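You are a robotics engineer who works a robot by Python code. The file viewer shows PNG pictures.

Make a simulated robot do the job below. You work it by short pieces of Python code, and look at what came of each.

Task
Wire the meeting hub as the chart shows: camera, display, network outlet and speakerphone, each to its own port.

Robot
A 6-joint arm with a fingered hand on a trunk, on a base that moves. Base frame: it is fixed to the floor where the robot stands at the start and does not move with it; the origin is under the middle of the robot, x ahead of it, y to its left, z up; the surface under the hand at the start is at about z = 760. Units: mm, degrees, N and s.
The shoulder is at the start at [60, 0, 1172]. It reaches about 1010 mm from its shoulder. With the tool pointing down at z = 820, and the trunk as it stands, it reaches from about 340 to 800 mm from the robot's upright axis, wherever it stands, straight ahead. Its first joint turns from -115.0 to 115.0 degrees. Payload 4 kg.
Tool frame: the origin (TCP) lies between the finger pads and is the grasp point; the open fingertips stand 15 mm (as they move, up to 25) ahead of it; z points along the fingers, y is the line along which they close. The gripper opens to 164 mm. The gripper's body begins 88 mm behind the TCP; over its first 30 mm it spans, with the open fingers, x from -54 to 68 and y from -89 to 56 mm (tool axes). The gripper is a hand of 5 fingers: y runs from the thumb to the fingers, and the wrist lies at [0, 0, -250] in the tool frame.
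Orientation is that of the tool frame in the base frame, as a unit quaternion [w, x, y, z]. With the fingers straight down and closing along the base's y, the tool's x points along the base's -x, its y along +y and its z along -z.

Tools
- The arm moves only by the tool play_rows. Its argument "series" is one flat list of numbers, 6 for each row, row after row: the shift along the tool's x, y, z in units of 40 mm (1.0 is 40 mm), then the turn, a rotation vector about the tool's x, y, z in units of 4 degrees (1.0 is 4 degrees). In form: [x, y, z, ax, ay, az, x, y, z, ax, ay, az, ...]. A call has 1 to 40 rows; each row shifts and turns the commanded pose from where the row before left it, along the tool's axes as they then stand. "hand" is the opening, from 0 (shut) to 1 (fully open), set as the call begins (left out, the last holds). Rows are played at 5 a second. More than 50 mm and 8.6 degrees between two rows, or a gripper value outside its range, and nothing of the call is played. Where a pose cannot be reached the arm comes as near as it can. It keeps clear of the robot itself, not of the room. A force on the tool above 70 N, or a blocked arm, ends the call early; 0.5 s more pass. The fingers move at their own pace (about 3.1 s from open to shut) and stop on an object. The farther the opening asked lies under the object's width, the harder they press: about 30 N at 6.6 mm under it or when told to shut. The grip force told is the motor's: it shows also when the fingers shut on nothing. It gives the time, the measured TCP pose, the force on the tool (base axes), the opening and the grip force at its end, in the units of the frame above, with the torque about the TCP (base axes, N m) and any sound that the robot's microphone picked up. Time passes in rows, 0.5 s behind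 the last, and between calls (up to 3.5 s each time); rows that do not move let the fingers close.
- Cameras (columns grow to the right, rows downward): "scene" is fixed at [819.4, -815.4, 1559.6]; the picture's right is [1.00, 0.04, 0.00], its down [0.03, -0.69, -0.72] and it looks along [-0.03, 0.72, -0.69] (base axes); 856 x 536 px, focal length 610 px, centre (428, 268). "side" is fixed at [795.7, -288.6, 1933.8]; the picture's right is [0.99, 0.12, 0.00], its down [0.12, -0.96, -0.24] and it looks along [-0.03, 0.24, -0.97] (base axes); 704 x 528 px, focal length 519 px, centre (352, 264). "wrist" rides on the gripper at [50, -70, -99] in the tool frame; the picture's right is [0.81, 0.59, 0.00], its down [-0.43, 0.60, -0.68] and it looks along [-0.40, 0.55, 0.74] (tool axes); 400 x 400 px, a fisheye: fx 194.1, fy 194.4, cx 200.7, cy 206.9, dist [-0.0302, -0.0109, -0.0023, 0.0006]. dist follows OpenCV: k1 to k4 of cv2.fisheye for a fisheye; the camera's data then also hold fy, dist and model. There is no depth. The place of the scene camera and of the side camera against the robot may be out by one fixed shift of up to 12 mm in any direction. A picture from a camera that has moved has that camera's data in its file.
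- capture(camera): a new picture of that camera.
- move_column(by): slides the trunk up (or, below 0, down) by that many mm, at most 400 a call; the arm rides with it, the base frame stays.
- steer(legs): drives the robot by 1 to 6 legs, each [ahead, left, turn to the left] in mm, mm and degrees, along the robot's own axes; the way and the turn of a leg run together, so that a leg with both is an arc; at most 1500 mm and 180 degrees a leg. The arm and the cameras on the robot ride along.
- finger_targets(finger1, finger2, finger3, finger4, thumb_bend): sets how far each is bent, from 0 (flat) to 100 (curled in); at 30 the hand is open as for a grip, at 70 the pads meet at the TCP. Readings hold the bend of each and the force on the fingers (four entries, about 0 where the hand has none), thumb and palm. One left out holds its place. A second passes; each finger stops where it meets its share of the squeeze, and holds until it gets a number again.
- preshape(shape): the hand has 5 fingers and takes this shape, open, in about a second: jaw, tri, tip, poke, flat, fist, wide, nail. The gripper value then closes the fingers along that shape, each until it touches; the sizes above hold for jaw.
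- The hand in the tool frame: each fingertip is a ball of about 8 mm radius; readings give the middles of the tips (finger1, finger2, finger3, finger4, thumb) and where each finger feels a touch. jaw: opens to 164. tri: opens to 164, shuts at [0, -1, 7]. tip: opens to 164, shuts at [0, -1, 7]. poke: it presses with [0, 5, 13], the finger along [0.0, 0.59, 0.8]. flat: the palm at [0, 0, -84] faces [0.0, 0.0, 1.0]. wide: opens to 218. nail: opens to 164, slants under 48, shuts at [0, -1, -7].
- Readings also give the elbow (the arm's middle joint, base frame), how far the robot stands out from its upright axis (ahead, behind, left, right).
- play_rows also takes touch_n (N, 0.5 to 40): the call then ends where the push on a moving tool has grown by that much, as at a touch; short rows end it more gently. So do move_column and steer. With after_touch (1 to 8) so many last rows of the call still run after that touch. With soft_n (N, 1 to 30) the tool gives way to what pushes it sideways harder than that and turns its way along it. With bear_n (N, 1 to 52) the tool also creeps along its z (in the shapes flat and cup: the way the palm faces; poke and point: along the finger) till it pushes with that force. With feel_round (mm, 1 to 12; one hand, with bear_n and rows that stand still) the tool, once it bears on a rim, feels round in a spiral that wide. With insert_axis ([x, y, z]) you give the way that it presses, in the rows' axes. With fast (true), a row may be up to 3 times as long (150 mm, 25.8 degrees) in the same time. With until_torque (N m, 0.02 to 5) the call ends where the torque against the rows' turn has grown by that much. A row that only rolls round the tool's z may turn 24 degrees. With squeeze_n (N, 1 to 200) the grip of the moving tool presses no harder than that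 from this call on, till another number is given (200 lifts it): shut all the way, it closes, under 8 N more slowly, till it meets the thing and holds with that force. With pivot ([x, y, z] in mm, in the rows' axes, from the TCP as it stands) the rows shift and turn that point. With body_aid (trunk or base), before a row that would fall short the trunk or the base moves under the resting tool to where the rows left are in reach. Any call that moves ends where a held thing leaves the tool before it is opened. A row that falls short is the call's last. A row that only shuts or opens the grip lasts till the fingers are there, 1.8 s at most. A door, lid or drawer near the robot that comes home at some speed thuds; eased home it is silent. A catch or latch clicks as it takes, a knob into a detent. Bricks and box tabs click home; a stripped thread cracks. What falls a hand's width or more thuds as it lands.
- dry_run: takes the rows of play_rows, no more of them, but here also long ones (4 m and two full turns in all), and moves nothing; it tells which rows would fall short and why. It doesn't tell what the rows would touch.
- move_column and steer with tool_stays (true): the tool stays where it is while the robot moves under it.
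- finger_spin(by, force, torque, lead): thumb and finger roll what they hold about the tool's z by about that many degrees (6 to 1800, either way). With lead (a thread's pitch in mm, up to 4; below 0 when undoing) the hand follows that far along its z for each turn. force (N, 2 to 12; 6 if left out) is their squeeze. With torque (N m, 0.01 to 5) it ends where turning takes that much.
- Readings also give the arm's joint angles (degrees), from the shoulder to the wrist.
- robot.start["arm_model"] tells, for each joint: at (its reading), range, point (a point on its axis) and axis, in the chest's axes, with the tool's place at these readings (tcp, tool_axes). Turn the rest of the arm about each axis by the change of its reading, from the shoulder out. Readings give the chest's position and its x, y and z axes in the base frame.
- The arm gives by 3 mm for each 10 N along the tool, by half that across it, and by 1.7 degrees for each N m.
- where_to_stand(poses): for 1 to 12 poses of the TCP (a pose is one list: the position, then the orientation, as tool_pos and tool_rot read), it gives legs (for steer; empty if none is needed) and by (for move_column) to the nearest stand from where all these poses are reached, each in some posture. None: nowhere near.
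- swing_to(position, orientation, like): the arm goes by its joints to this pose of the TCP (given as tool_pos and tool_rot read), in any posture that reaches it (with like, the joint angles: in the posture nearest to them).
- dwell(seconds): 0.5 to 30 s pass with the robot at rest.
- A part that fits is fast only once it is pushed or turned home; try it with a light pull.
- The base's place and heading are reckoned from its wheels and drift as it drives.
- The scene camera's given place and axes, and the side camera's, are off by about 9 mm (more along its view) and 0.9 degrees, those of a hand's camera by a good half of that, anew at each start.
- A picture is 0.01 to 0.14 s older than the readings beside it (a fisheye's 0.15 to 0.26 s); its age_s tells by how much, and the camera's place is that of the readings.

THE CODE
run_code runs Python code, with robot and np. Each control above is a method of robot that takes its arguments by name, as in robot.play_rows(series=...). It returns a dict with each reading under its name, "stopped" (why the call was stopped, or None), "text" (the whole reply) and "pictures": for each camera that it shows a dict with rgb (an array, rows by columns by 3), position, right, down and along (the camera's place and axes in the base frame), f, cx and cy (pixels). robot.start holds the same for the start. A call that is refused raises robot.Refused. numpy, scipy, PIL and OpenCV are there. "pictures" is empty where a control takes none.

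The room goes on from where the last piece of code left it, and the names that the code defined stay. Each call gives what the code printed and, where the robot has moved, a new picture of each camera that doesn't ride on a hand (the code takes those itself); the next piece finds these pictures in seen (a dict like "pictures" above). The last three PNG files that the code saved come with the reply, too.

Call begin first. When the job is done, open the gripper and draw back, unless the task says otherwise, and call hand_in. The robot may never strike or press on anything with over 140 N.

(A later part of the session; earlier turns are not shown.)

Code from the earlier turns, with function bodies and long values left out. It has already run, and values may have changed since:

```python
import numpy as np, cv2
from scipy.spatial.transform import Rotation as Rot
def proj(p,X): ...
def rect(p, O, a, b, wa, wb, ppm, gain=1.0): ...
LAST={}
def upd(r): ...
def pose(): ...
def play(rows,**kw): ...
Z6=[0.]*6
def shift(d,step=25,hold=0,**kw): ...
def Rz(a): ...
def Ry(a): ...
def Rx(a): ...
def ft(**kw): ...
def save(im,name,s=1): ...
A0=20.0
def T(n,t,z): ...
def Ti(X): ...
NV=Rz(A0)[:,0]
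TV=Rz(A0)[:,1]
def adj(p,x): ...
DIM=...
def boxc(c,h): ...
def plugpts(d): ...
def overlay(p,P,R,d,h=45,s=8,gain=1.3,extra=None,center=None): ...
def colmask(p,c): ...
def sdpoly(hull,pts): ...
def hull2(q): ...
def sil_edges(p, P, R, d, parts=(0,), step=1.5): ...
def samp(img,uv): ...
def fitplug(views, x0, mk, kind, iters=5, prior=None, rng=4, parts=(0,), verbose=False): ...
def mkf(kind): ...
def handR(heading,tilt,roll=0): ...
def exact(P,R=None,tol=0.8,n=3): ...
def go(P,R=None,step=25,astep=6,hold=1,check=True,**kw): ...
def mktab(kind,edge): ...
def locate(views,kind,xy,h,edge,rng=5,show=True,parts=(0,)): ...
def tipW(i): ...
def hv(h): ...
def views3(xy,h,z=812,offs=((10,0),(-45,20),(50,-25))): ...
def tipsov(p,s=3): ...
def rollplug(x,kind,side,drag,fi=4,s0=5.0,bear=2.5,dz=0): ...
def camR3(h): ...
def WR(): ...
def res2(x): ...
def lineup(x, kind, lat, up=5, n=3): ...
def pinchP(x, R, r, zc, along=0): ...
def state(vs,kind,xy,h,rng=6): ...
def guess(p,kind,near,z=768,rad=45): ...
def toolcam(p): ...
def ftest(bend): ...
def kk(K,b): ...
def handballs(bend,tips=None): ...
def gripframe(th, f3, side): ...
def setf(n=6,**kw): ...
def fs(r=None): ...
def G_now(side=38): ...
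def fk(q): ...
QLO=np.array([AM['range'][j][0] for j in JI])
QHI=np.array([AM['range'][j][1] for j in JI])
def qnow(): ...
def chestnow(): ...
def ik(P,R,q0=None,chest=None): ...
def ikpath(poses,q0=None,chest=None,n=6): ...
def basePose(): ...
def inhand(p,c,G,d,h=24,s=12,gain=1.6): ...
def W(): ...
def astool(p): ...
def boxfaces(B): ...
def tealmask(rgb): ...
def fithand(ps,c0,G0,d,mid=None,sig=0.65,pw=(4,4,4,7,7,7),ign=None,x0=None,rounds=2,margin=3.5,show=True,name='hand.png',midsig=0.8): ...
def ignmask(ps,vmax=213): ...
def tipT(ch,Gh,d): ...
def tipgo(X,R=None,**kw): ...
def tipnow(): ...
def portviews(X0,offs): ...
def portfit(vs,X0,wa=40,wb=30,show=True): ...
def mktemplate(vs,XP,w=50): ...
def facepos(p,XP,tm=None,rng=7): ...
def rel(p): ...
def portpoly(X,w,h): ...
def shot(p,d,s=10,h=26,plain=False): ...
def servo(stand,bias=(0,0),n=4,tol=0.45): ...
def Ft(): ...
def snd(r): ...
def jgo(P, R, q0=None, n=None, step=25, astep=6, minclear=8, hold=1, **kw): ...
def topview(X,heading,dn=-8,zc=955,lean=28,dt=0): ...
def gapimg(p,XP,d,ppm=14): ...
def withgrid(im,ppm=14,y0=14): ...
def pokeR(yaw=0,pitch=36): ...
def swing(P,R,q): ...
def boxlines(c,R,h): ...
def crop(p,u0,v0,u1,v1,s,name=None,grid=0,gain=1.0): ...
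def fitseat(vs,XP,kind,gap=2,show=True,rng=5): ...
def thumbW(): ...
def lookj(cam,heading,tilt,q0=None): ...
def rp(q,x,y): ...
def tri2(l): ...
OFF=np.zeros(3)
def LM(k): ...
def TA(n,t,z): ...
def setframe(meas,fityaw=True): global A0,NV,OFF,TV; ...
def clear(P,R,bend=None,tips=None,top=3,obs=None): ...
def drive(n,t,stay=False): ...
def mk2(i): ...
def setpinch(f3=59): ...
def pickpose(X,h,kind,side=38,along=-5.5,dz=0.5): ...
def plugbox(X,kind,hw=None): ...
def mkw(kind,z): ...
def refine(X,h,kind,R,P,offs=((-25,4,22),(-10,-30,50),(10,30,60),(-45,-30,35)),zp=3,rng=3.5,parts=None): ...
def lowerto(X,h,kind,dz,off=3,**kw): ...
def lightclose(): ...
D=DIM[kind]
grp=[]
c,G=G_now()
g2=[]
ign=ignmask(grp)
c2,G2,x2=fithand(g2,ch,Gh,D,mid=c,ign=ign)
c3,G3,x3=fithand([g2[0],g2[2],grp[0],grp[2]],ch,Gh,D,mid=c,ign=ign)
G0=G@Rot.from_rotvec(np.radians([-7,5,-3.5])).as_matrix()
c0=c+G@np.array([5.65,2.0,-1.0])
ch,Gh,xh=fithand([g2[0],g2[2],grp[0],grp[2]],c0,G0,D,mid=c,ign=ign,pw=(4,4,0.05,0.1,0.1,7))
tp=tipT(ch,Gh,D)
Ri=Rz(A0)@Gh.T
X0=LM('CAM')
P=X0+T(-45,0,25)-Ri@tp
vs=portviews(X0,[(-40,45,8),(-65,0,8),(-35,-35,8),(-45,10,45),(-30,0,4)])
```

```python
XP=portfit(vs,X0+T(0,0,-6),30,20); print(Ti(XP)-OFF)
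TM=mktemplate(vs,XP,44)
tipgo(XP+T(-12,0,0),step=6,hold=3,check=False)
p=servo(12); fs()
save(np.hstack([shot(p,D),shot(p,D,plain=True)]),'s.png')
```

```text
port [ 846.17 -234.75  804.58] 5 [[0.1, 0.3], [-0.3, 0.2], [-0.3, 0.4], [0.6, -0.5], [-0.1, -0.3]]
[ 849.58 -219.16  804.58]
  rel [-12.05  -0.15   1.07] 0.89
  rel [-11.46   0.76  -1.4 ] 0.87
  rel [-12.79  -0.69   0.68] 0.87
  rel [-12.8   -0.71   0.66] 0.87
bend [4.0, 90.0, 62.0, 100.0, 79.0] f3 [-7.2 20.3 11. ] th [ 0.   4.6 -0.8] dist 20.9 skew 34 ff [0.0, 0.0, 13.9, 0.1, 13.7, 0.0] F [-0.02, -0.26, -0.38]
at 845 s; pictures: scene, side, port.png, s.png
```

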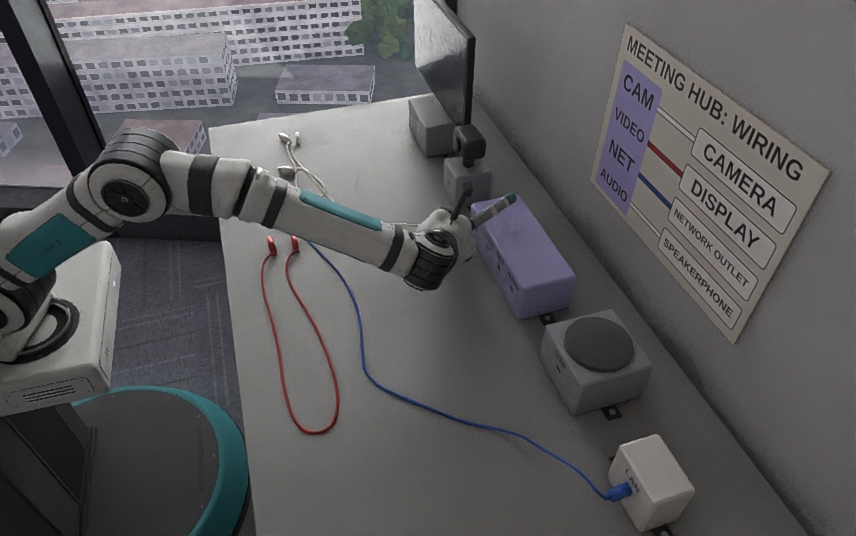

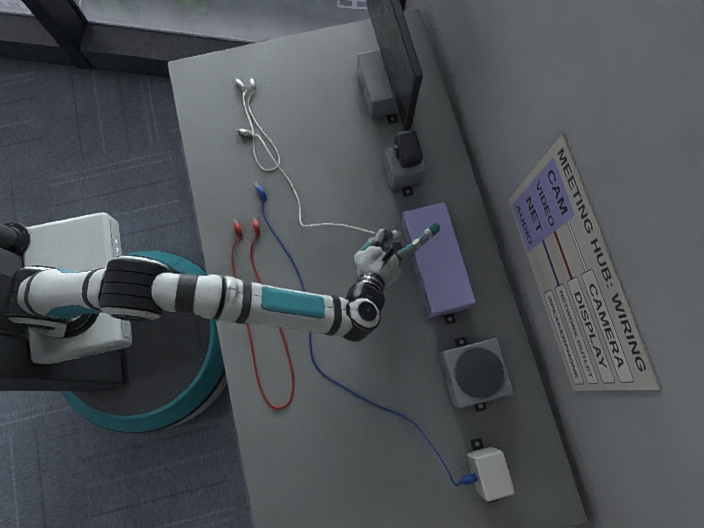

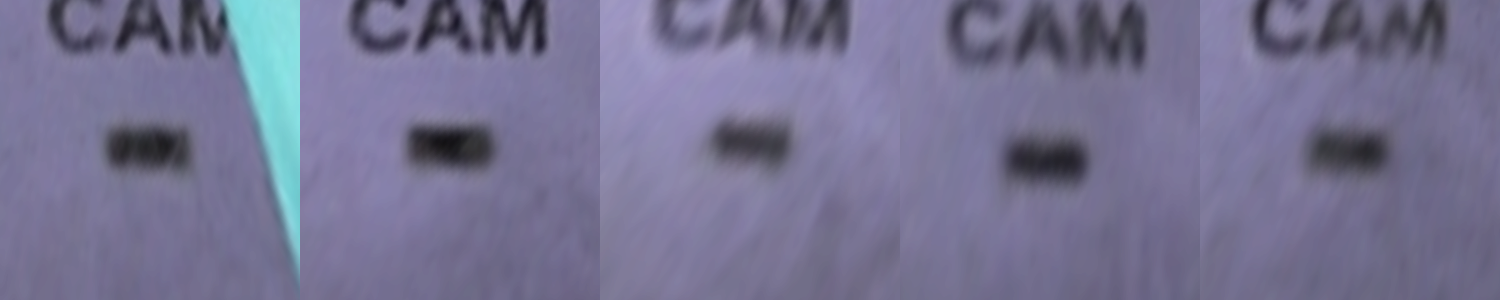

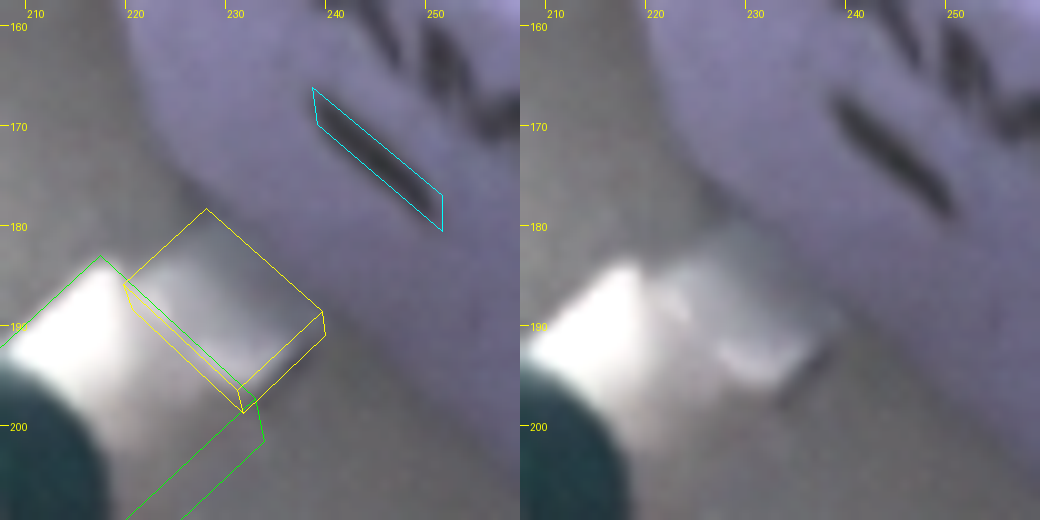

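```python
shift(T(7.5,0.4,-0.3),step=2,hold=3)
p=servo(5,tol=0.55)
s1=shot(p,D)
r=shift(NV*10,step=.6,touch_n=2.0,hold=2); print(r['stopped'],snd(r)); r=play([Z6]*3)
p=W(); print(rel(p),Ft()); fs()
save(np.hstack([s1,shot(p,D),shot(p,D,plain=True)]),'s.png')
```

```text
rel [-3.73  0.84 -1.82] 0.66
  rel [-5.95 -0.61  1.61] 0.79
  rel [-4.97 -0.4   0.24] 0.72
stopped in row 11: the force on the tool changed by as much as was asked; the commanded pose now lies on the row's line, as far along as the tool got []
(array([ 1.44,  3.05, -6.51]), np.float32(0.60977376)) [-1.06 -0.1  -0.26]
bend [4.0, 90.0, 62.0, 100.0, 79.0] f3 [-7.2 20.3 11. ] th [ 0.   4.6 -0.8] dist 20.9 skew 34 ff [0.1, 0.0, 13.6, 0.1, 13.3, 0.0] F [-0.94, -0.49, -0.26]
at 851 s; pictures: scene, side, s.png
```

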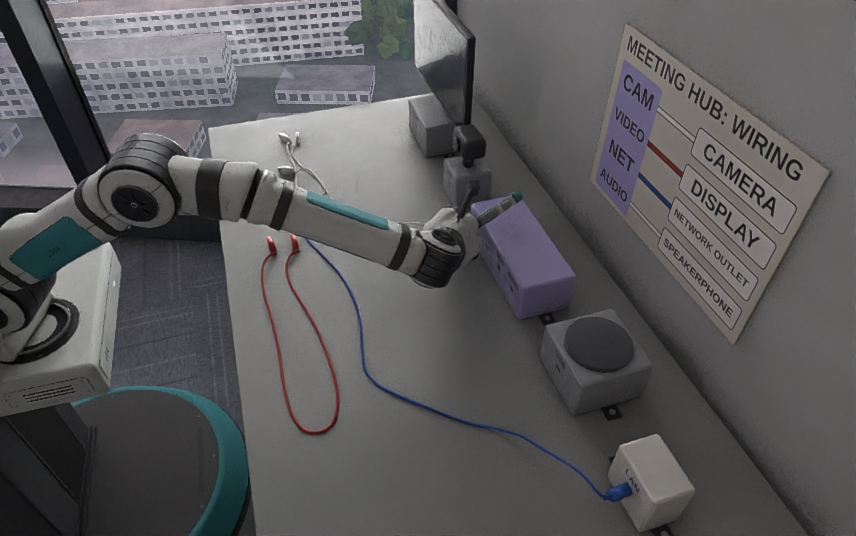

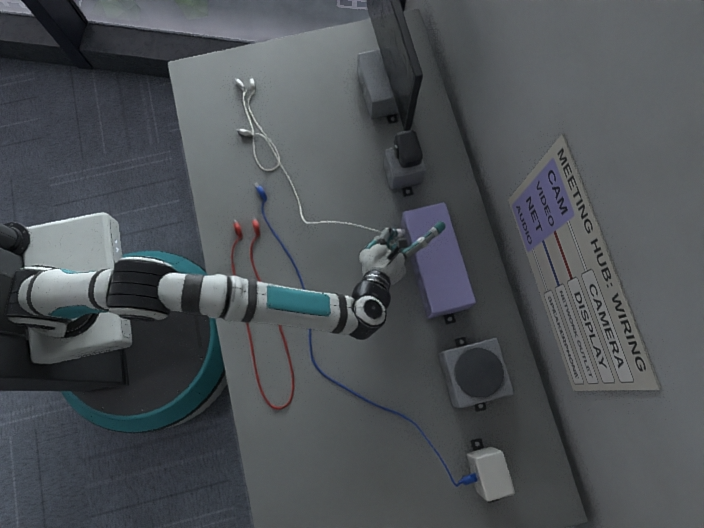

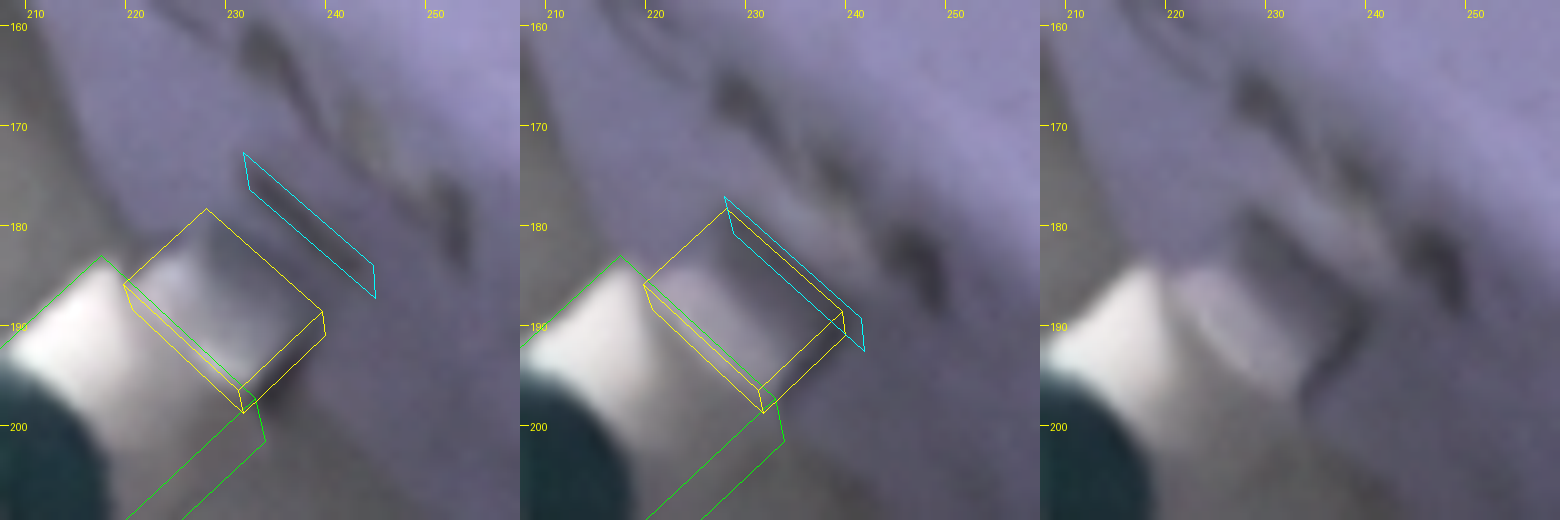

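```python
def dr(): 
    P,R=pose(); return Ti(P+R@tp-XP).round(1)
ims=[shot(p,D,plain=True,s=8)]; print(dr())
for i in range(4):
    r=shift(NV*1.0,step=.5,hold=3); p=W(); F=Ft(); print(dr(),F.round(1),LAST['finger forces'],snd(r)); ims.append(shot(p,D,plain=True,s=8))
    if F[0]<-5: break
save(np.hstack(ims),'s.png')
```

```text
[-0.8  0.2 -1. ]
[-0.8  1.4 -2.1] [-3.6  0.6  0.6] [0.0, 0.0, 13.6, 0.0, 14.3, 0.0] []
[ 0.9  1.7 -1.2] [-4.1  0.2 -0.2] [0.0, 0.1, 13.7, 0.0, 14.1, 0.0] []
[ 1.1  1.7 -1.1] [-5.4  0.2  0.3] [0.0, 0.0, 13.7, 0.1, 14.7, 0.0] []
at 855 s; pictures: scene, side, s.png
```

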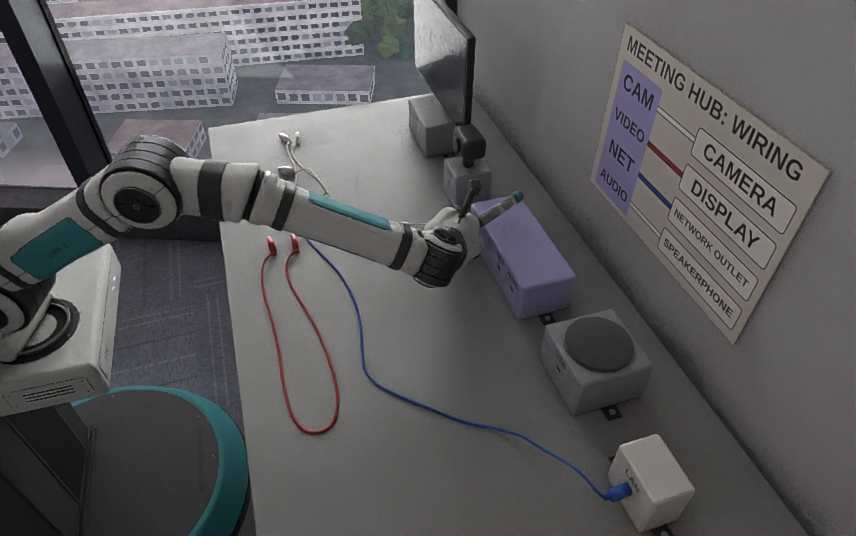

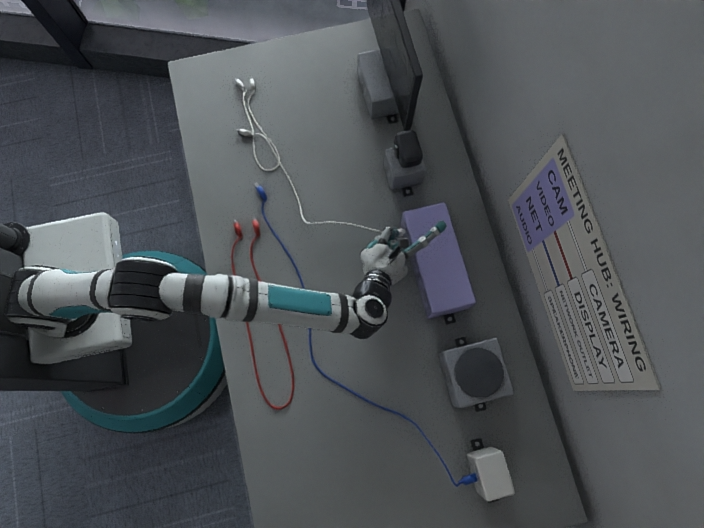

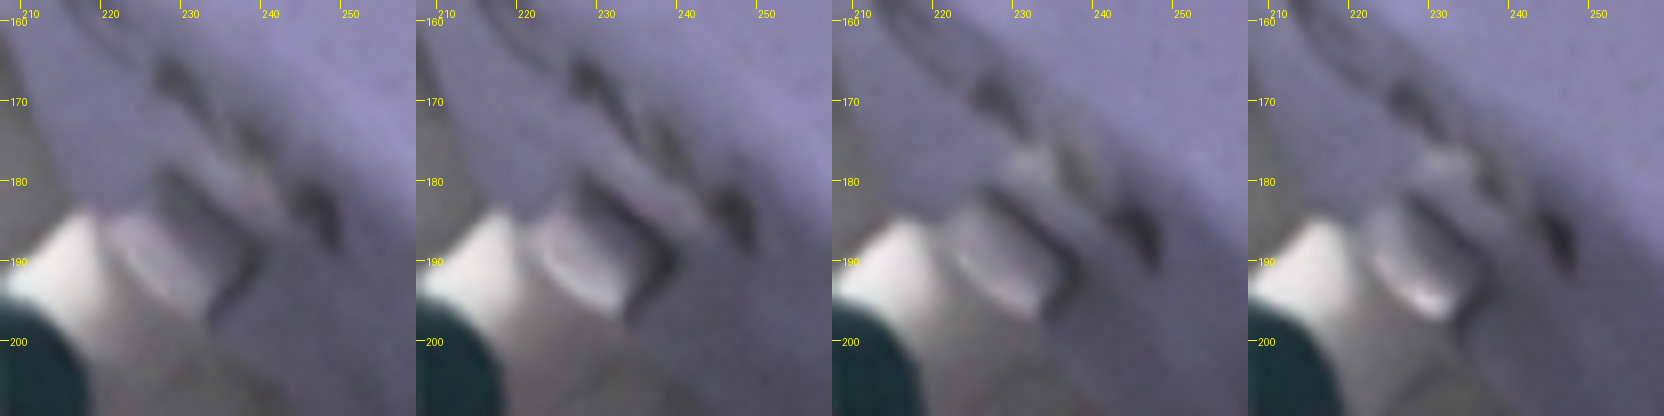

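```python
ims=[]
for i in range(6):
    r=shift(NV*1.2,step=.6,hold=3); p=W(); F=Ft(); print(dr(),F.round(1),LAST['finger forces'],snd(r)); ims.append(shot(p,D,plain=True,s=6))
    if F[0]<-10 or snd(r): break
save(np.hstack(ims),'s.png'); fs()
```

```text
[ 1.7  0.7 -0.9] [-6.3  0.8 -0.1] [0.1, 0.0, 13.7, 0.1, 14.6, 0.0] []
[ 1.9  1.  -0.8] [-6.7  0.1  0.7] [0.0, 0.1, 13.6, 0.0, 14.6, 0.0] []
[ 3.4  2.  -1.8] [-7.3 -0.3  0.2] [0.1, 0.0, 13.7, 0.0, 14.6, 0.0] []
[5.4 2.8 0.2] [-6.8 -0.2  0.2] [0.0, 0.1, 13.6, 0.0, 14.6, 0.0] []
[ 6.3  0.8 -0.4] [-7.3  0.3  2.1] [0.1, 0.0, 14.0, 0.0, 17.2, 0.0] []
[ 7.4  1.1 -0.5] [-8.7  0.4  2. ] [0.0, 0.0, 13.8, 0.0, 16.5, 0.1] []
bend [4.0, 90.0, 61.0, 100.0, 80.0] f3 [-10.4  18.6  12.8] th [-0.3  4.5 -1.9] dist 22.7 skew 40 ff [0.0, 0.0, 13.8, 0.0, 16.5, 0.1] F [-8.18, -2.86, 1.98]
at 862 s; pictures: scene, side, s.png
```

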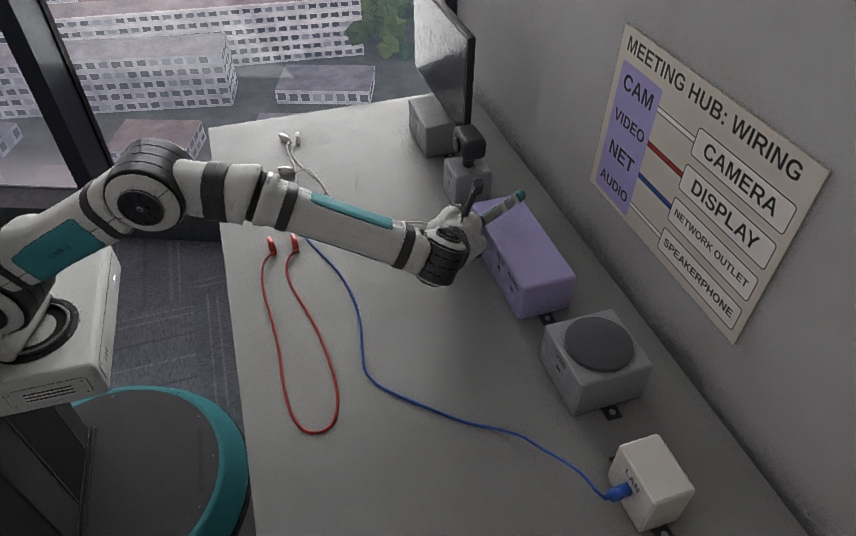

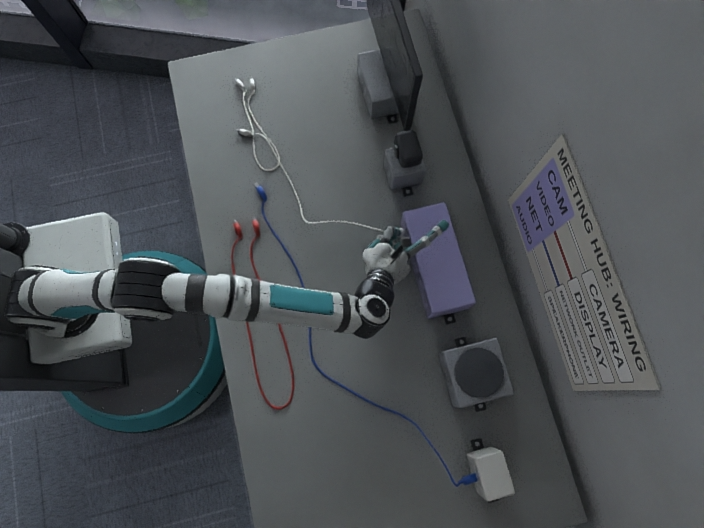

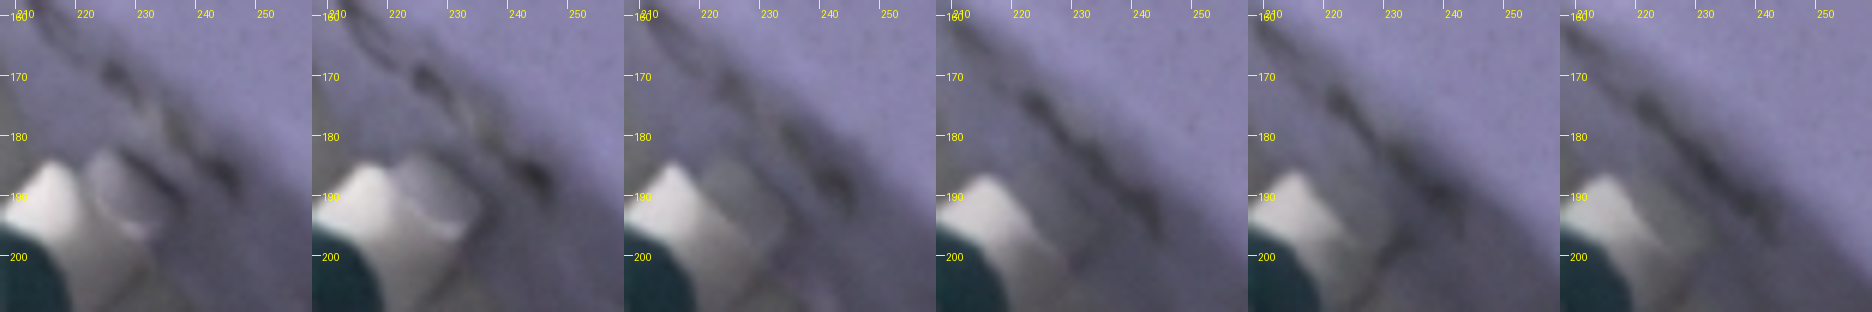

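```python
ims=[]
def pushstep(d=1.2):
    F=Ft(); corr=np.clip(np.array([0,F[1],F[2]])*0.25,-0.6,0.6)
    r=shift(T(d,corr[1],corr[2]),step=.7,hold=3); p=W(); F=Ft(); t=np.array(LAST['fingertips']); print(dr(),F.round(1),LAST['finger forces'],t[2],t[4],snd(r)); return r,p,F
for i in range(4):
    r,p,F=pushstep(); ims.append(shot(p,D,plain=True,s=8))
    if F[0]<-12 or snd(r): break
save(np.hstack(ims),'s.png'); fs()
```

```text
[9.6 1.3 1.5] [-8.1  0.4  1.4] [0.0, 0.0, 13.4, 0.1, 15.4, 0.1] [-12.   19.6  12.7] [-0.3  4.5 -1.9] []
[9.  1.9 1.7] [-8.6  0.8  1.6] [0.0, 0.0, 13.4, 0.0, 15.6, 0.0] [-12.   19.6  12.7] [-0.3  4.5 -1.9] []
[11.   2.3  1. ] [-9.4  0.6  2.6] [0.0, 0.0, 13.8, 0.1, 16.6, 0.1] [-13.   17.5  11.8] [ 0.5  6.3 -2.3] []
[11.2  2.1  1.4] [-9.8  0.4  2.4] [0.0, 0.1, 13.4, 0.0, 16.0, 0.0] [-13.   17.5  11.8] [-0.5  5.9 -2.9] []
bend [4.0, 90.0, 61.0, 100.0, 80.0] f3 [-13.   17.5  11.8] th [-0.5  5.9 -2.9] dist 22.5 skew 41 ff [0.0, 0.1, 13.4, 0.0, 16.0, 0.0] F [-9.24, -3.33, 2.43]
at 866 s; pictures: scene, side, s.png
```

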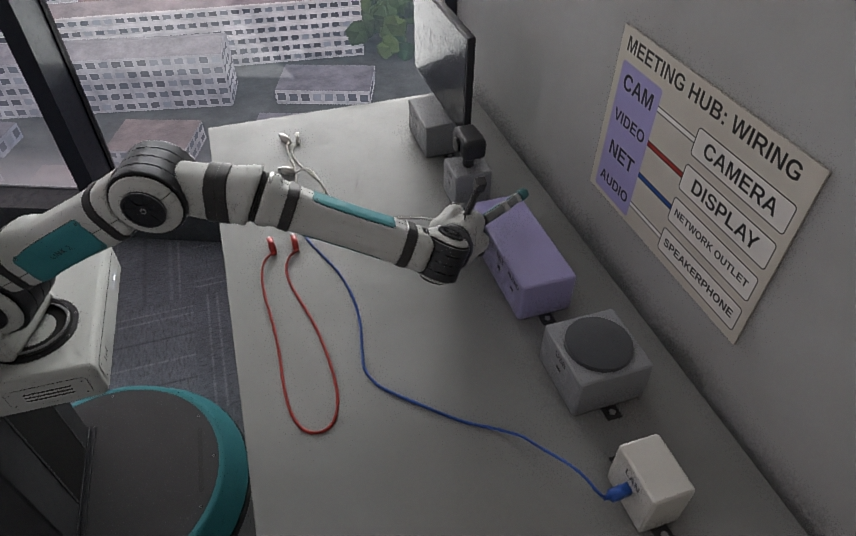

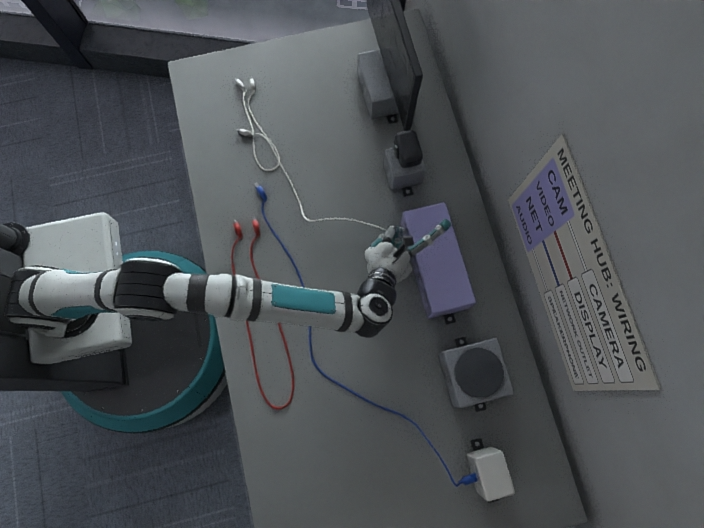

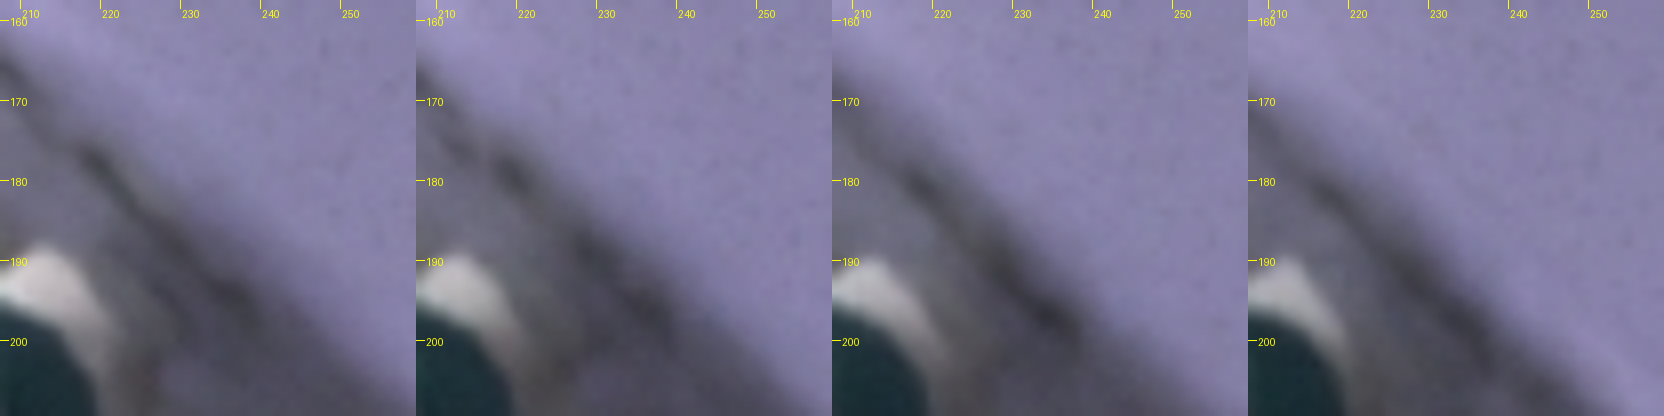

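```python
r=shift(T(-2.5,0,0),step=.8,hold=3); print(dr(),Ft().round(1)); fs()
r=play([Z6]*3,squeeze_n=8); fs()
r=ft(finger3=57,thumb_bend=68); fs(); p1=W()
print(clear(*pose()))
save(np.hstack([shot(p1,D,plain=True,s=8,h=40)]),'s.png')
```

```text
[11.   1.9  1.5] [-4.5  0.7  1.8]
bend [4.0, 90.0, 61.0, 100.0, 80.0] f3 [-13.   17.5  11.8] th [ 0.7  6.3 -2.3] dist 22.6 skew 39 ff [0.0, 0.1, 13.4, 0.0, 15.3, 0.0] F [-4.45, -1.09, 1.85]
bend [4.0, 90.0, 63.0, 100.0, 75.0] f3 [-13.   15.2  10.9] th [ 0.8 -0.1 -0.9] dist 23.7 skew 30 ff [0.0, 0.1, 6.3, 0.0, 3.7, 0.0] F [-2.86, -1.37, -0.56]
bend [4.0, 89.0, 59.0, 100.0, 69.0] f3 [-17.4  21.9  11.4] th [-0.4 -9.   4. ] dist 36.0 skew 12 ff [0.0, 0.1, 0.0, 0.0, 0.0, 0.1] F [-0.72, -0.45, -0.74]
[('hub', 'f2prox', 9.5), ('hub', 'f2mid', 9.5), ('hub', 'f5tip', 10.5)]
at 870 s; pictures: scene, side, s.png
```

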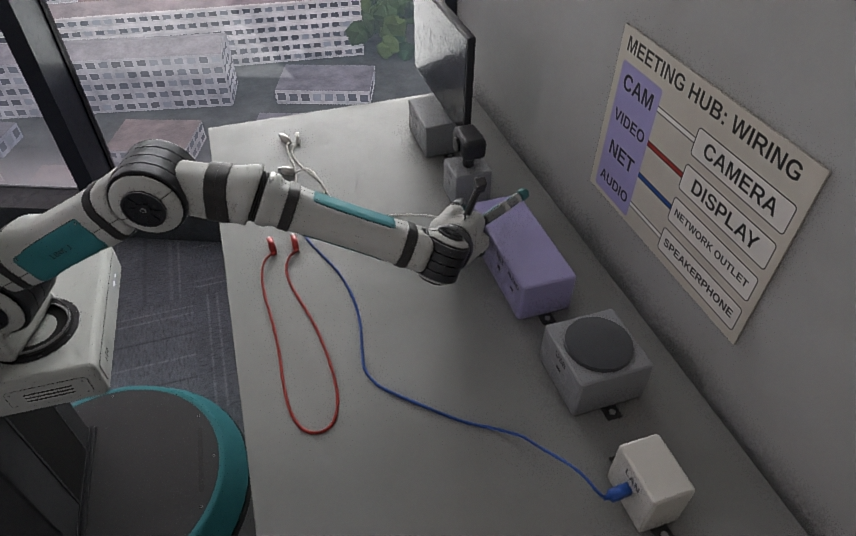

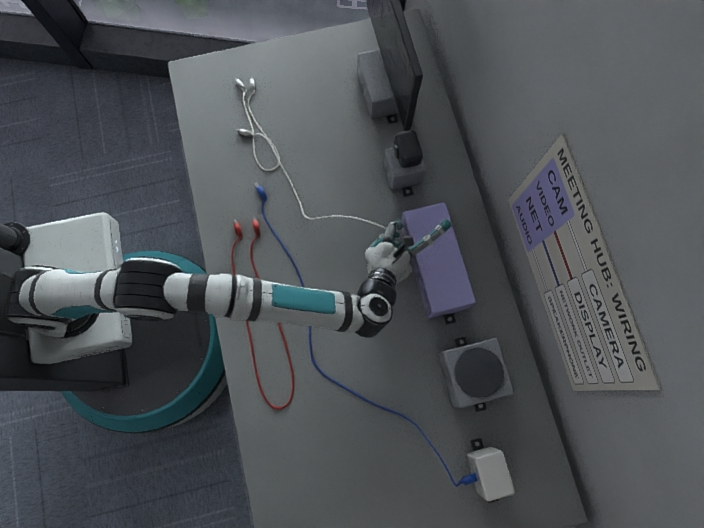

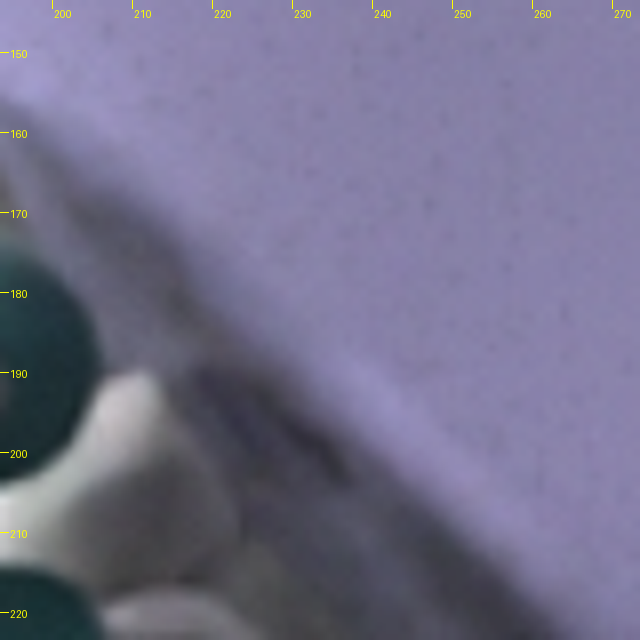

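```python
r=shift(T(-12,-28,1),step=3,touch_n=2.5,hold=2); print(r['stopped'],r['finger forces']); p1=W()
r=shift(T(-20,-12,5),step=5,touch_n=2.5,hold=2); print(r['stopped'],r['finger forces']); p2=W()
def look(p,X,h=40,s=7):
    u,v=proj(p,X).astype(int); gn=170/max(40,np.percentile(p['rgb'][max(0,v-h):v+h,max(0,u-h):u+h],92))
    return overlay(p,X,np.eye(3),None,h=h,s=s,gain=gn,center=X)
save(np.hstack([look(q,XP-NV*20) for q in (p1,p2)]),'s.png')
```

```text
None [0.0, 0.1, 0.1, 0.0, 0.1, 0.0]
None [0.1, 0.0, 0.0, 0.0, 0.0, 0.0]
at 874 s; pictures: scene, side, s.png
```

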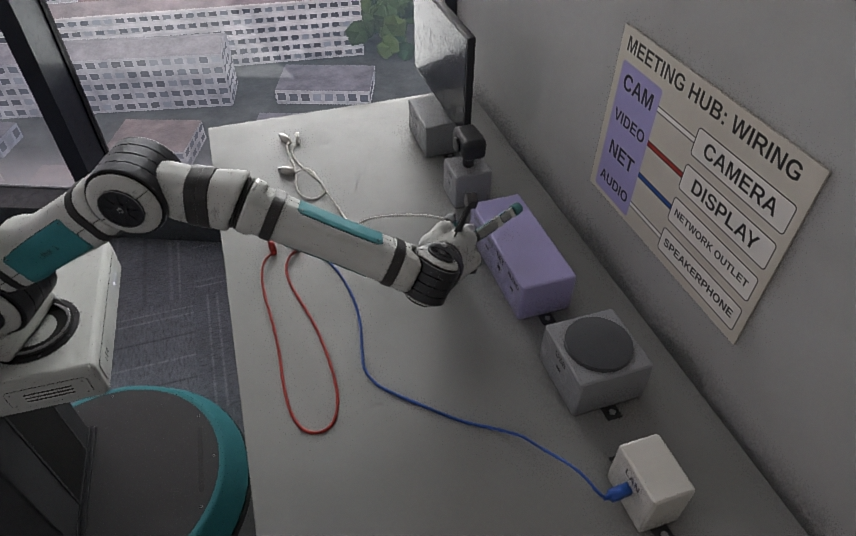

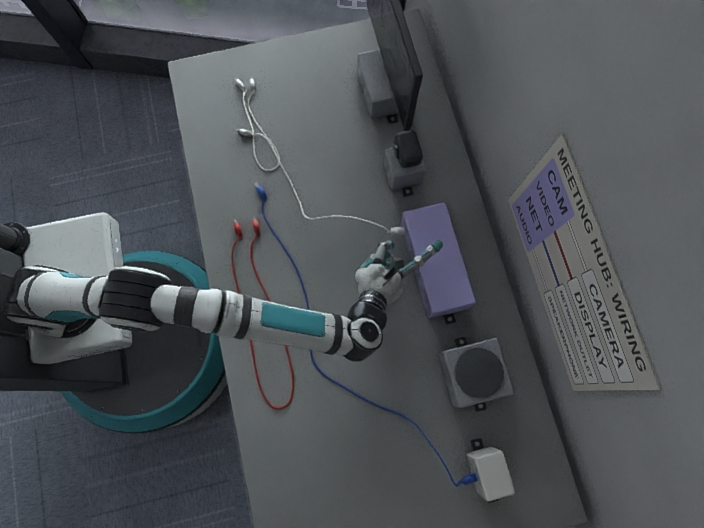

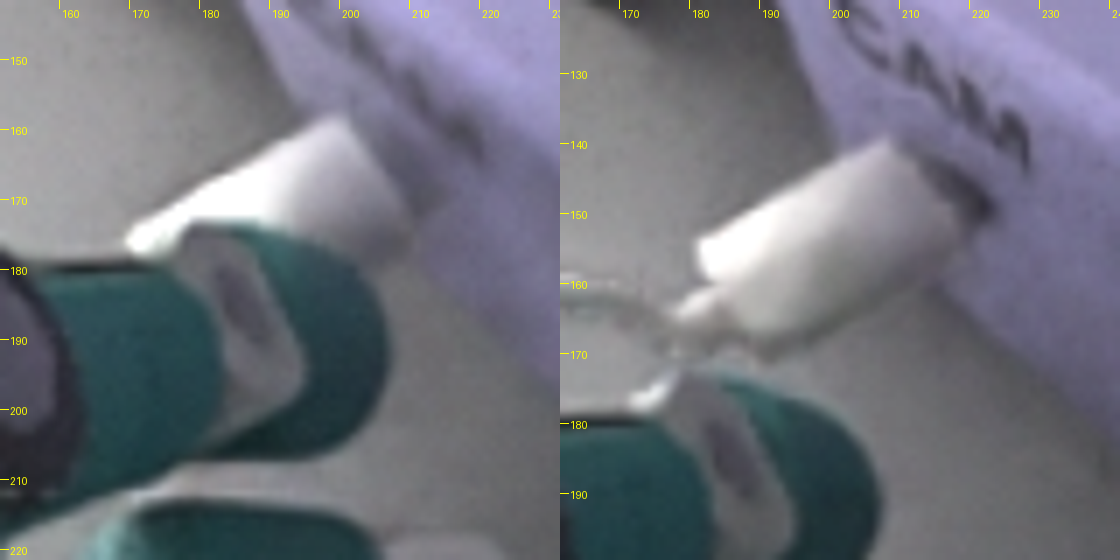

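```python
def pokeR(yaw=0,pitch=36):
    z=np.array([np.cos(np.radians(pitch)),0,-np.sin(np.radians(pitch))]); x=np.array([0,1.,0])
    return Rz(A0+yaw)@np.stack([x,np.cross(z,x),z],1)
def fitseat(vs,XP,kind,gap=2,show=True,rng=5,yaw=0,pitch=0):
    d=DIM[kind]
    def mk(x,p):
        R=Rz(A0+x[3])@Ry(x[4]); return XP+T(0,x[1],x[2])-R[:,0]*(x[0]+d['L']/2),R,d
    x=fitplug(vs,[gap,0,0,yaw,pitch],mk,kind,prior=[2,3,3,6,5],rng=rng,iters=6,verbose=True)
    print('gap,t,z,yaw,pitch',x)
    if show: save(np.hstack([overlay(q,*mk(x,q),h=32,s=8,gain=1.5) for q in vs]),'fit.png')
    P,R,_=mk(x,None); return P-R[:,0]*(d['L']/2+9)
r=shift(T(-40,0,110),step=20,hold=0)
play([Z6],squeeze_n=200)
setf(thumb_bend=30,finger3=40); setf(finger2=30); setf(finger4=30)
r=upd(robot.preshape(shape='poke')); play([Z6]*5); print(LAST['bend'],LAST['fingertips'])
RP=pokeR(0,36); TT=np.array([0.2,0,6.6])
bX=XP+T(-41,4,-2)
P=bX+T(-50,0,60)-RP@TT; q,e=ik(P,RP,np.array([-10,30,100,38,-14,-30.])); print(q.round(),e,qnow().round(),clear(P,RP))
for s in ([10,30,100,-60,-14,60],[10,30,100,0,-14,0],[10,30,100,90,14,-90]):
    q2,e=ik(P,RP,np.array(s,float)); print(q2.round(),e)
print(QLO,QHI)
```

```text
[75.0, 76.0, 75.0, 76.0, 83.0] [[26.3, -10.0, -31.5], [15.3, 21.7, -31.6], [-14.8, 22.4, -30.8], [-25.4, -9.3, -31.8], [0.0, -0.5, 6.5]]
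[  2.  15. 108.  47.   4. -50.] 1.1888369519626975e-12 [22. 35. 73. 65. 74. 58.] [('table', 'f5prox', 86.6), ('table', 'f5mid', 86.6), ('table', 'cam', 88.7)]
[   2.   15.  108. -133.   -4.  131.] 4.680294500850418e-10
[  2.  15. 108.  47.   4. -50.] 7.860483431317316e-14
[  2.  15. 108.  47.   4. -50.] 7.97461625313547e-12
[-112.  -18.    2. -164.  -81. -172.] [112. 155. 147. 164.  81. 172.]
at 891 s; pictures: scene, side
```

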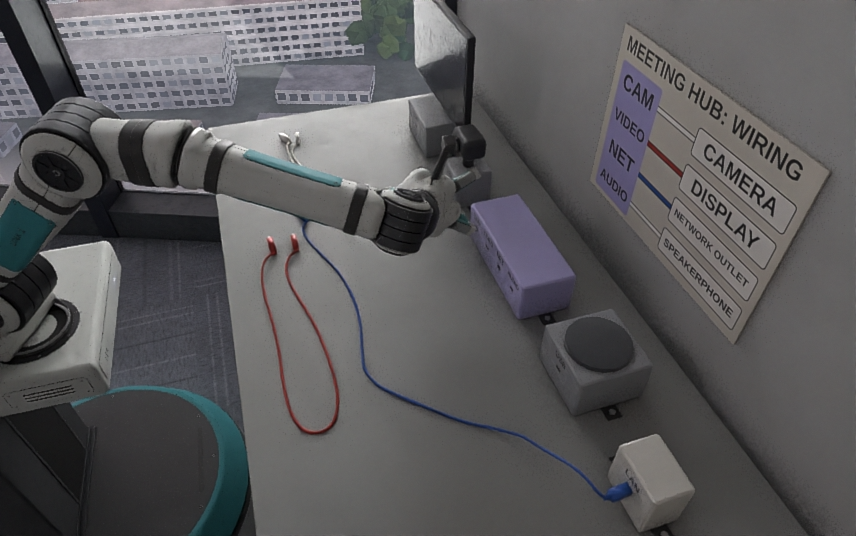

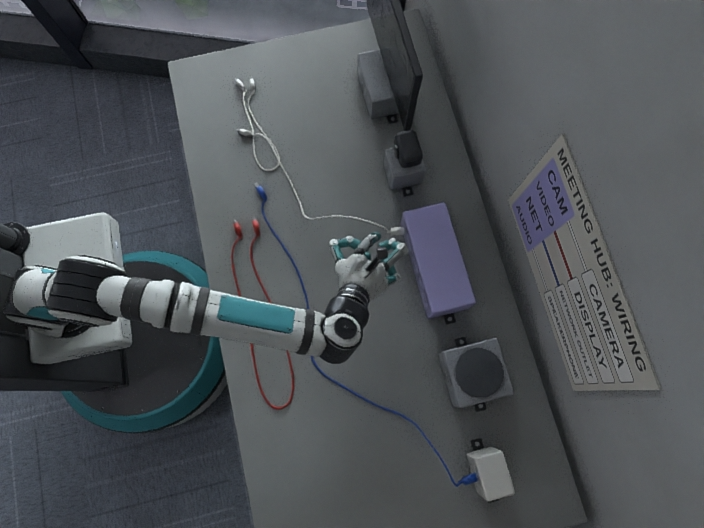

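```python
for yw in (-14,-8,0,8,14):
    R=pokeR(yw,36); print(yw,[ik(bX+T(*o)-R@TT,R,np.array([2,15,108,47,4,-50.]))[0].round() for o in [(-50,0,60),(-30,0,20),(0,0,0)]],clear(bX+T(-3,0,-2)-R@TT,R,top=2))
```

```text
-14 [array([ -4.,  16., 107., 108., -14., -99.]), array([ -4.,  22., 105.,  91., -13., -82.]), array([ -4.,  28.,  99.,  90., -13., -81.])] [('table', 'f5prox', 24.6), ('table', 'f5mid', 24.6)]
-8 [array([  -2.,   15.,  108.,  117.,   -7., -113.]), array([ -2.,  21., 106.,  82.,  -6., -77.]), array([ -2.,  27., 100.,  79.,  -6., -75.])] [('table', 'f5prox', 24.6), ('table', 'f5mid', 24.6)]
0 [array([  2.,  15., 108.,  47.,   4., -50.]), array([   1.,   21.,  106.,  110.,    3., -113.]), array([   1.,   27.,  101.,  117.,    3., -119.])] [('table', 'f5prox', 24.6), ('table', 'f5mid', 24.6)]
8 [array([  5.,  16., 107.,  72.,  13., -81.]), array([  5.,  22., 105.,  90.,  12., -99.]), array([   4.,   28.,  100.,   91.,   12., -100.])] [('table', 'f5prox', 24.6), ('table', 'f5mid', 24.6)]
14 [array([  7.,  17., 106.,  73.,  20., -87.]), array([  7.,  23., 104.,  84.,  19., -98.]), array([  6.,  29.,  98.,  85.,  18., -99.])] [('table', 'f5prox', 24.6), ('table', 'f5mid', 24.6)]
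at 891 s; pictures: none, as the robot has not moved
```

```python
RP=pokeR(8,36)
def thumbgo(X,**kw): return go(np.array(X)-RP@TT,RP,**kw)
jgo(bX+T(-50,0,70)-RP@TT,RP,np.array([5,16,107,72,13,-81.]),astep=7); print(qnow().round())
def seatviews(bX,offs=((-30,0,22),(-25,28,24),(-25,-16,30))):
    vs=[]
    for o in offs: thumbgo(bX+T(*o),step=12,hold=4,check=False); vs.append(W())
    return vs
vs2=seatviews(bX)
bX=fitseat(vs2,XP,'white',3,yaw=-8); print(Ti(bX-XP))
```

```text
[  5.  15. 106.  67.  14. -75.]
n 61 med abs 0.5 rms 0.63
gap,t,z,yaw,pitch [  2.7    0.89   0.18 -11.03   6.55]
[-38.71   8.43   4.71]
at 902 s; pictures: scene, side, fit.png
```

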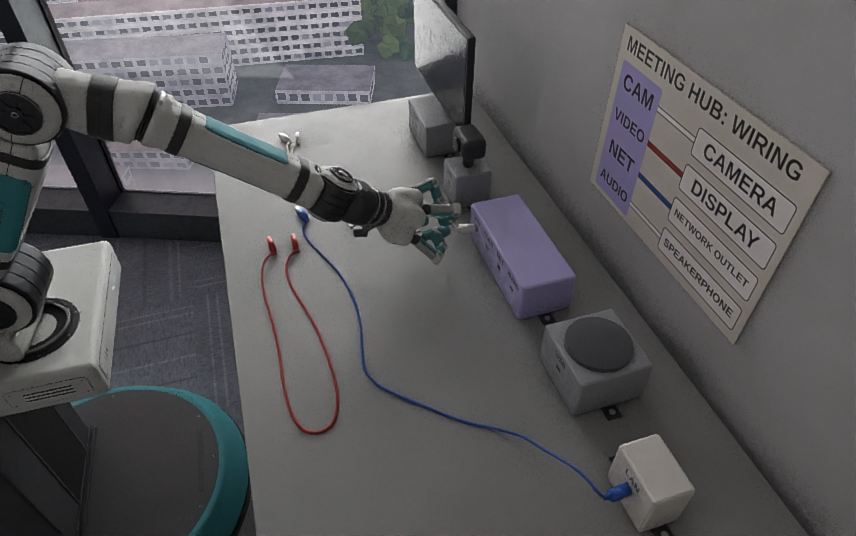

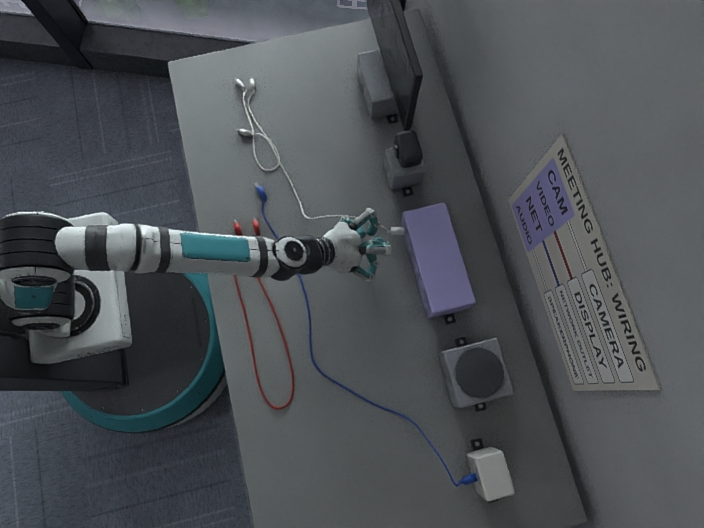

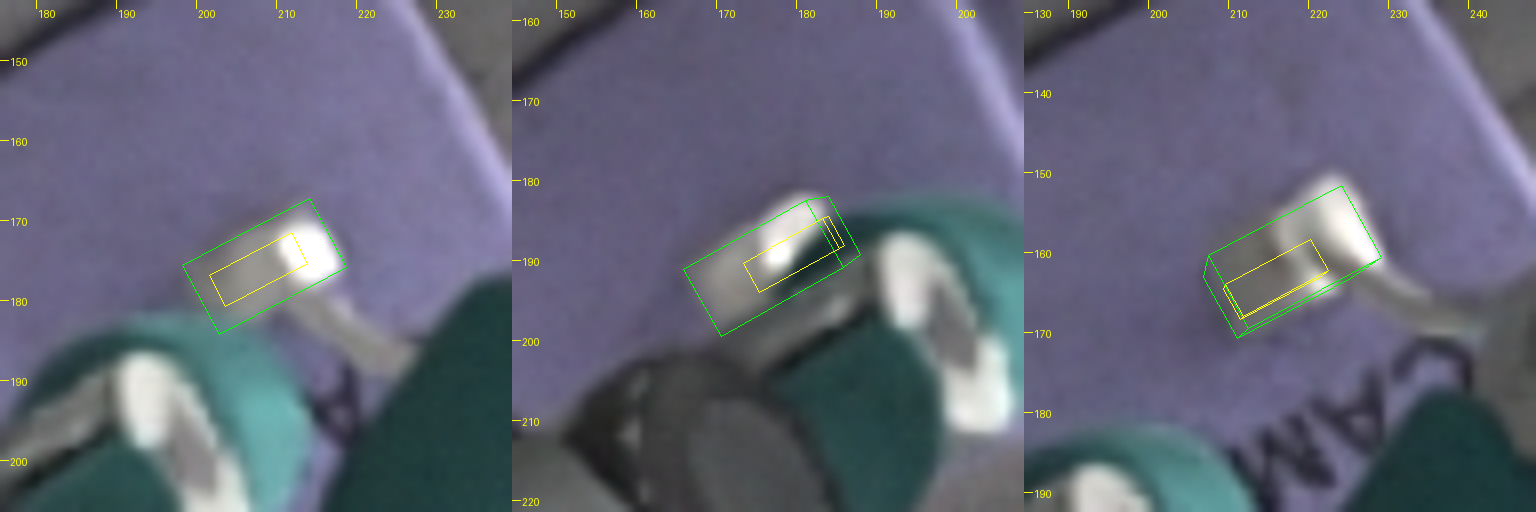

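```python
save(np.hstack([cv2.resize(np.clip(p['rgb'][::-1,::-1][100:330,80:310]*1.4,0,255).astype(np.uint8),None,fx=2.6,fy=2.6,interpolation=cv2.INTER_CUBIC) for p in vs2]),'w.png')
s=seen['scene']['rgb']; save(cv2.resize(s[170:290,340:520],None,fx=6,fy=6,interpolation=cv2.INTER_CUBIC),'sc.png')
```

```text
at 902 s; pictures: w.png, sc.png
```

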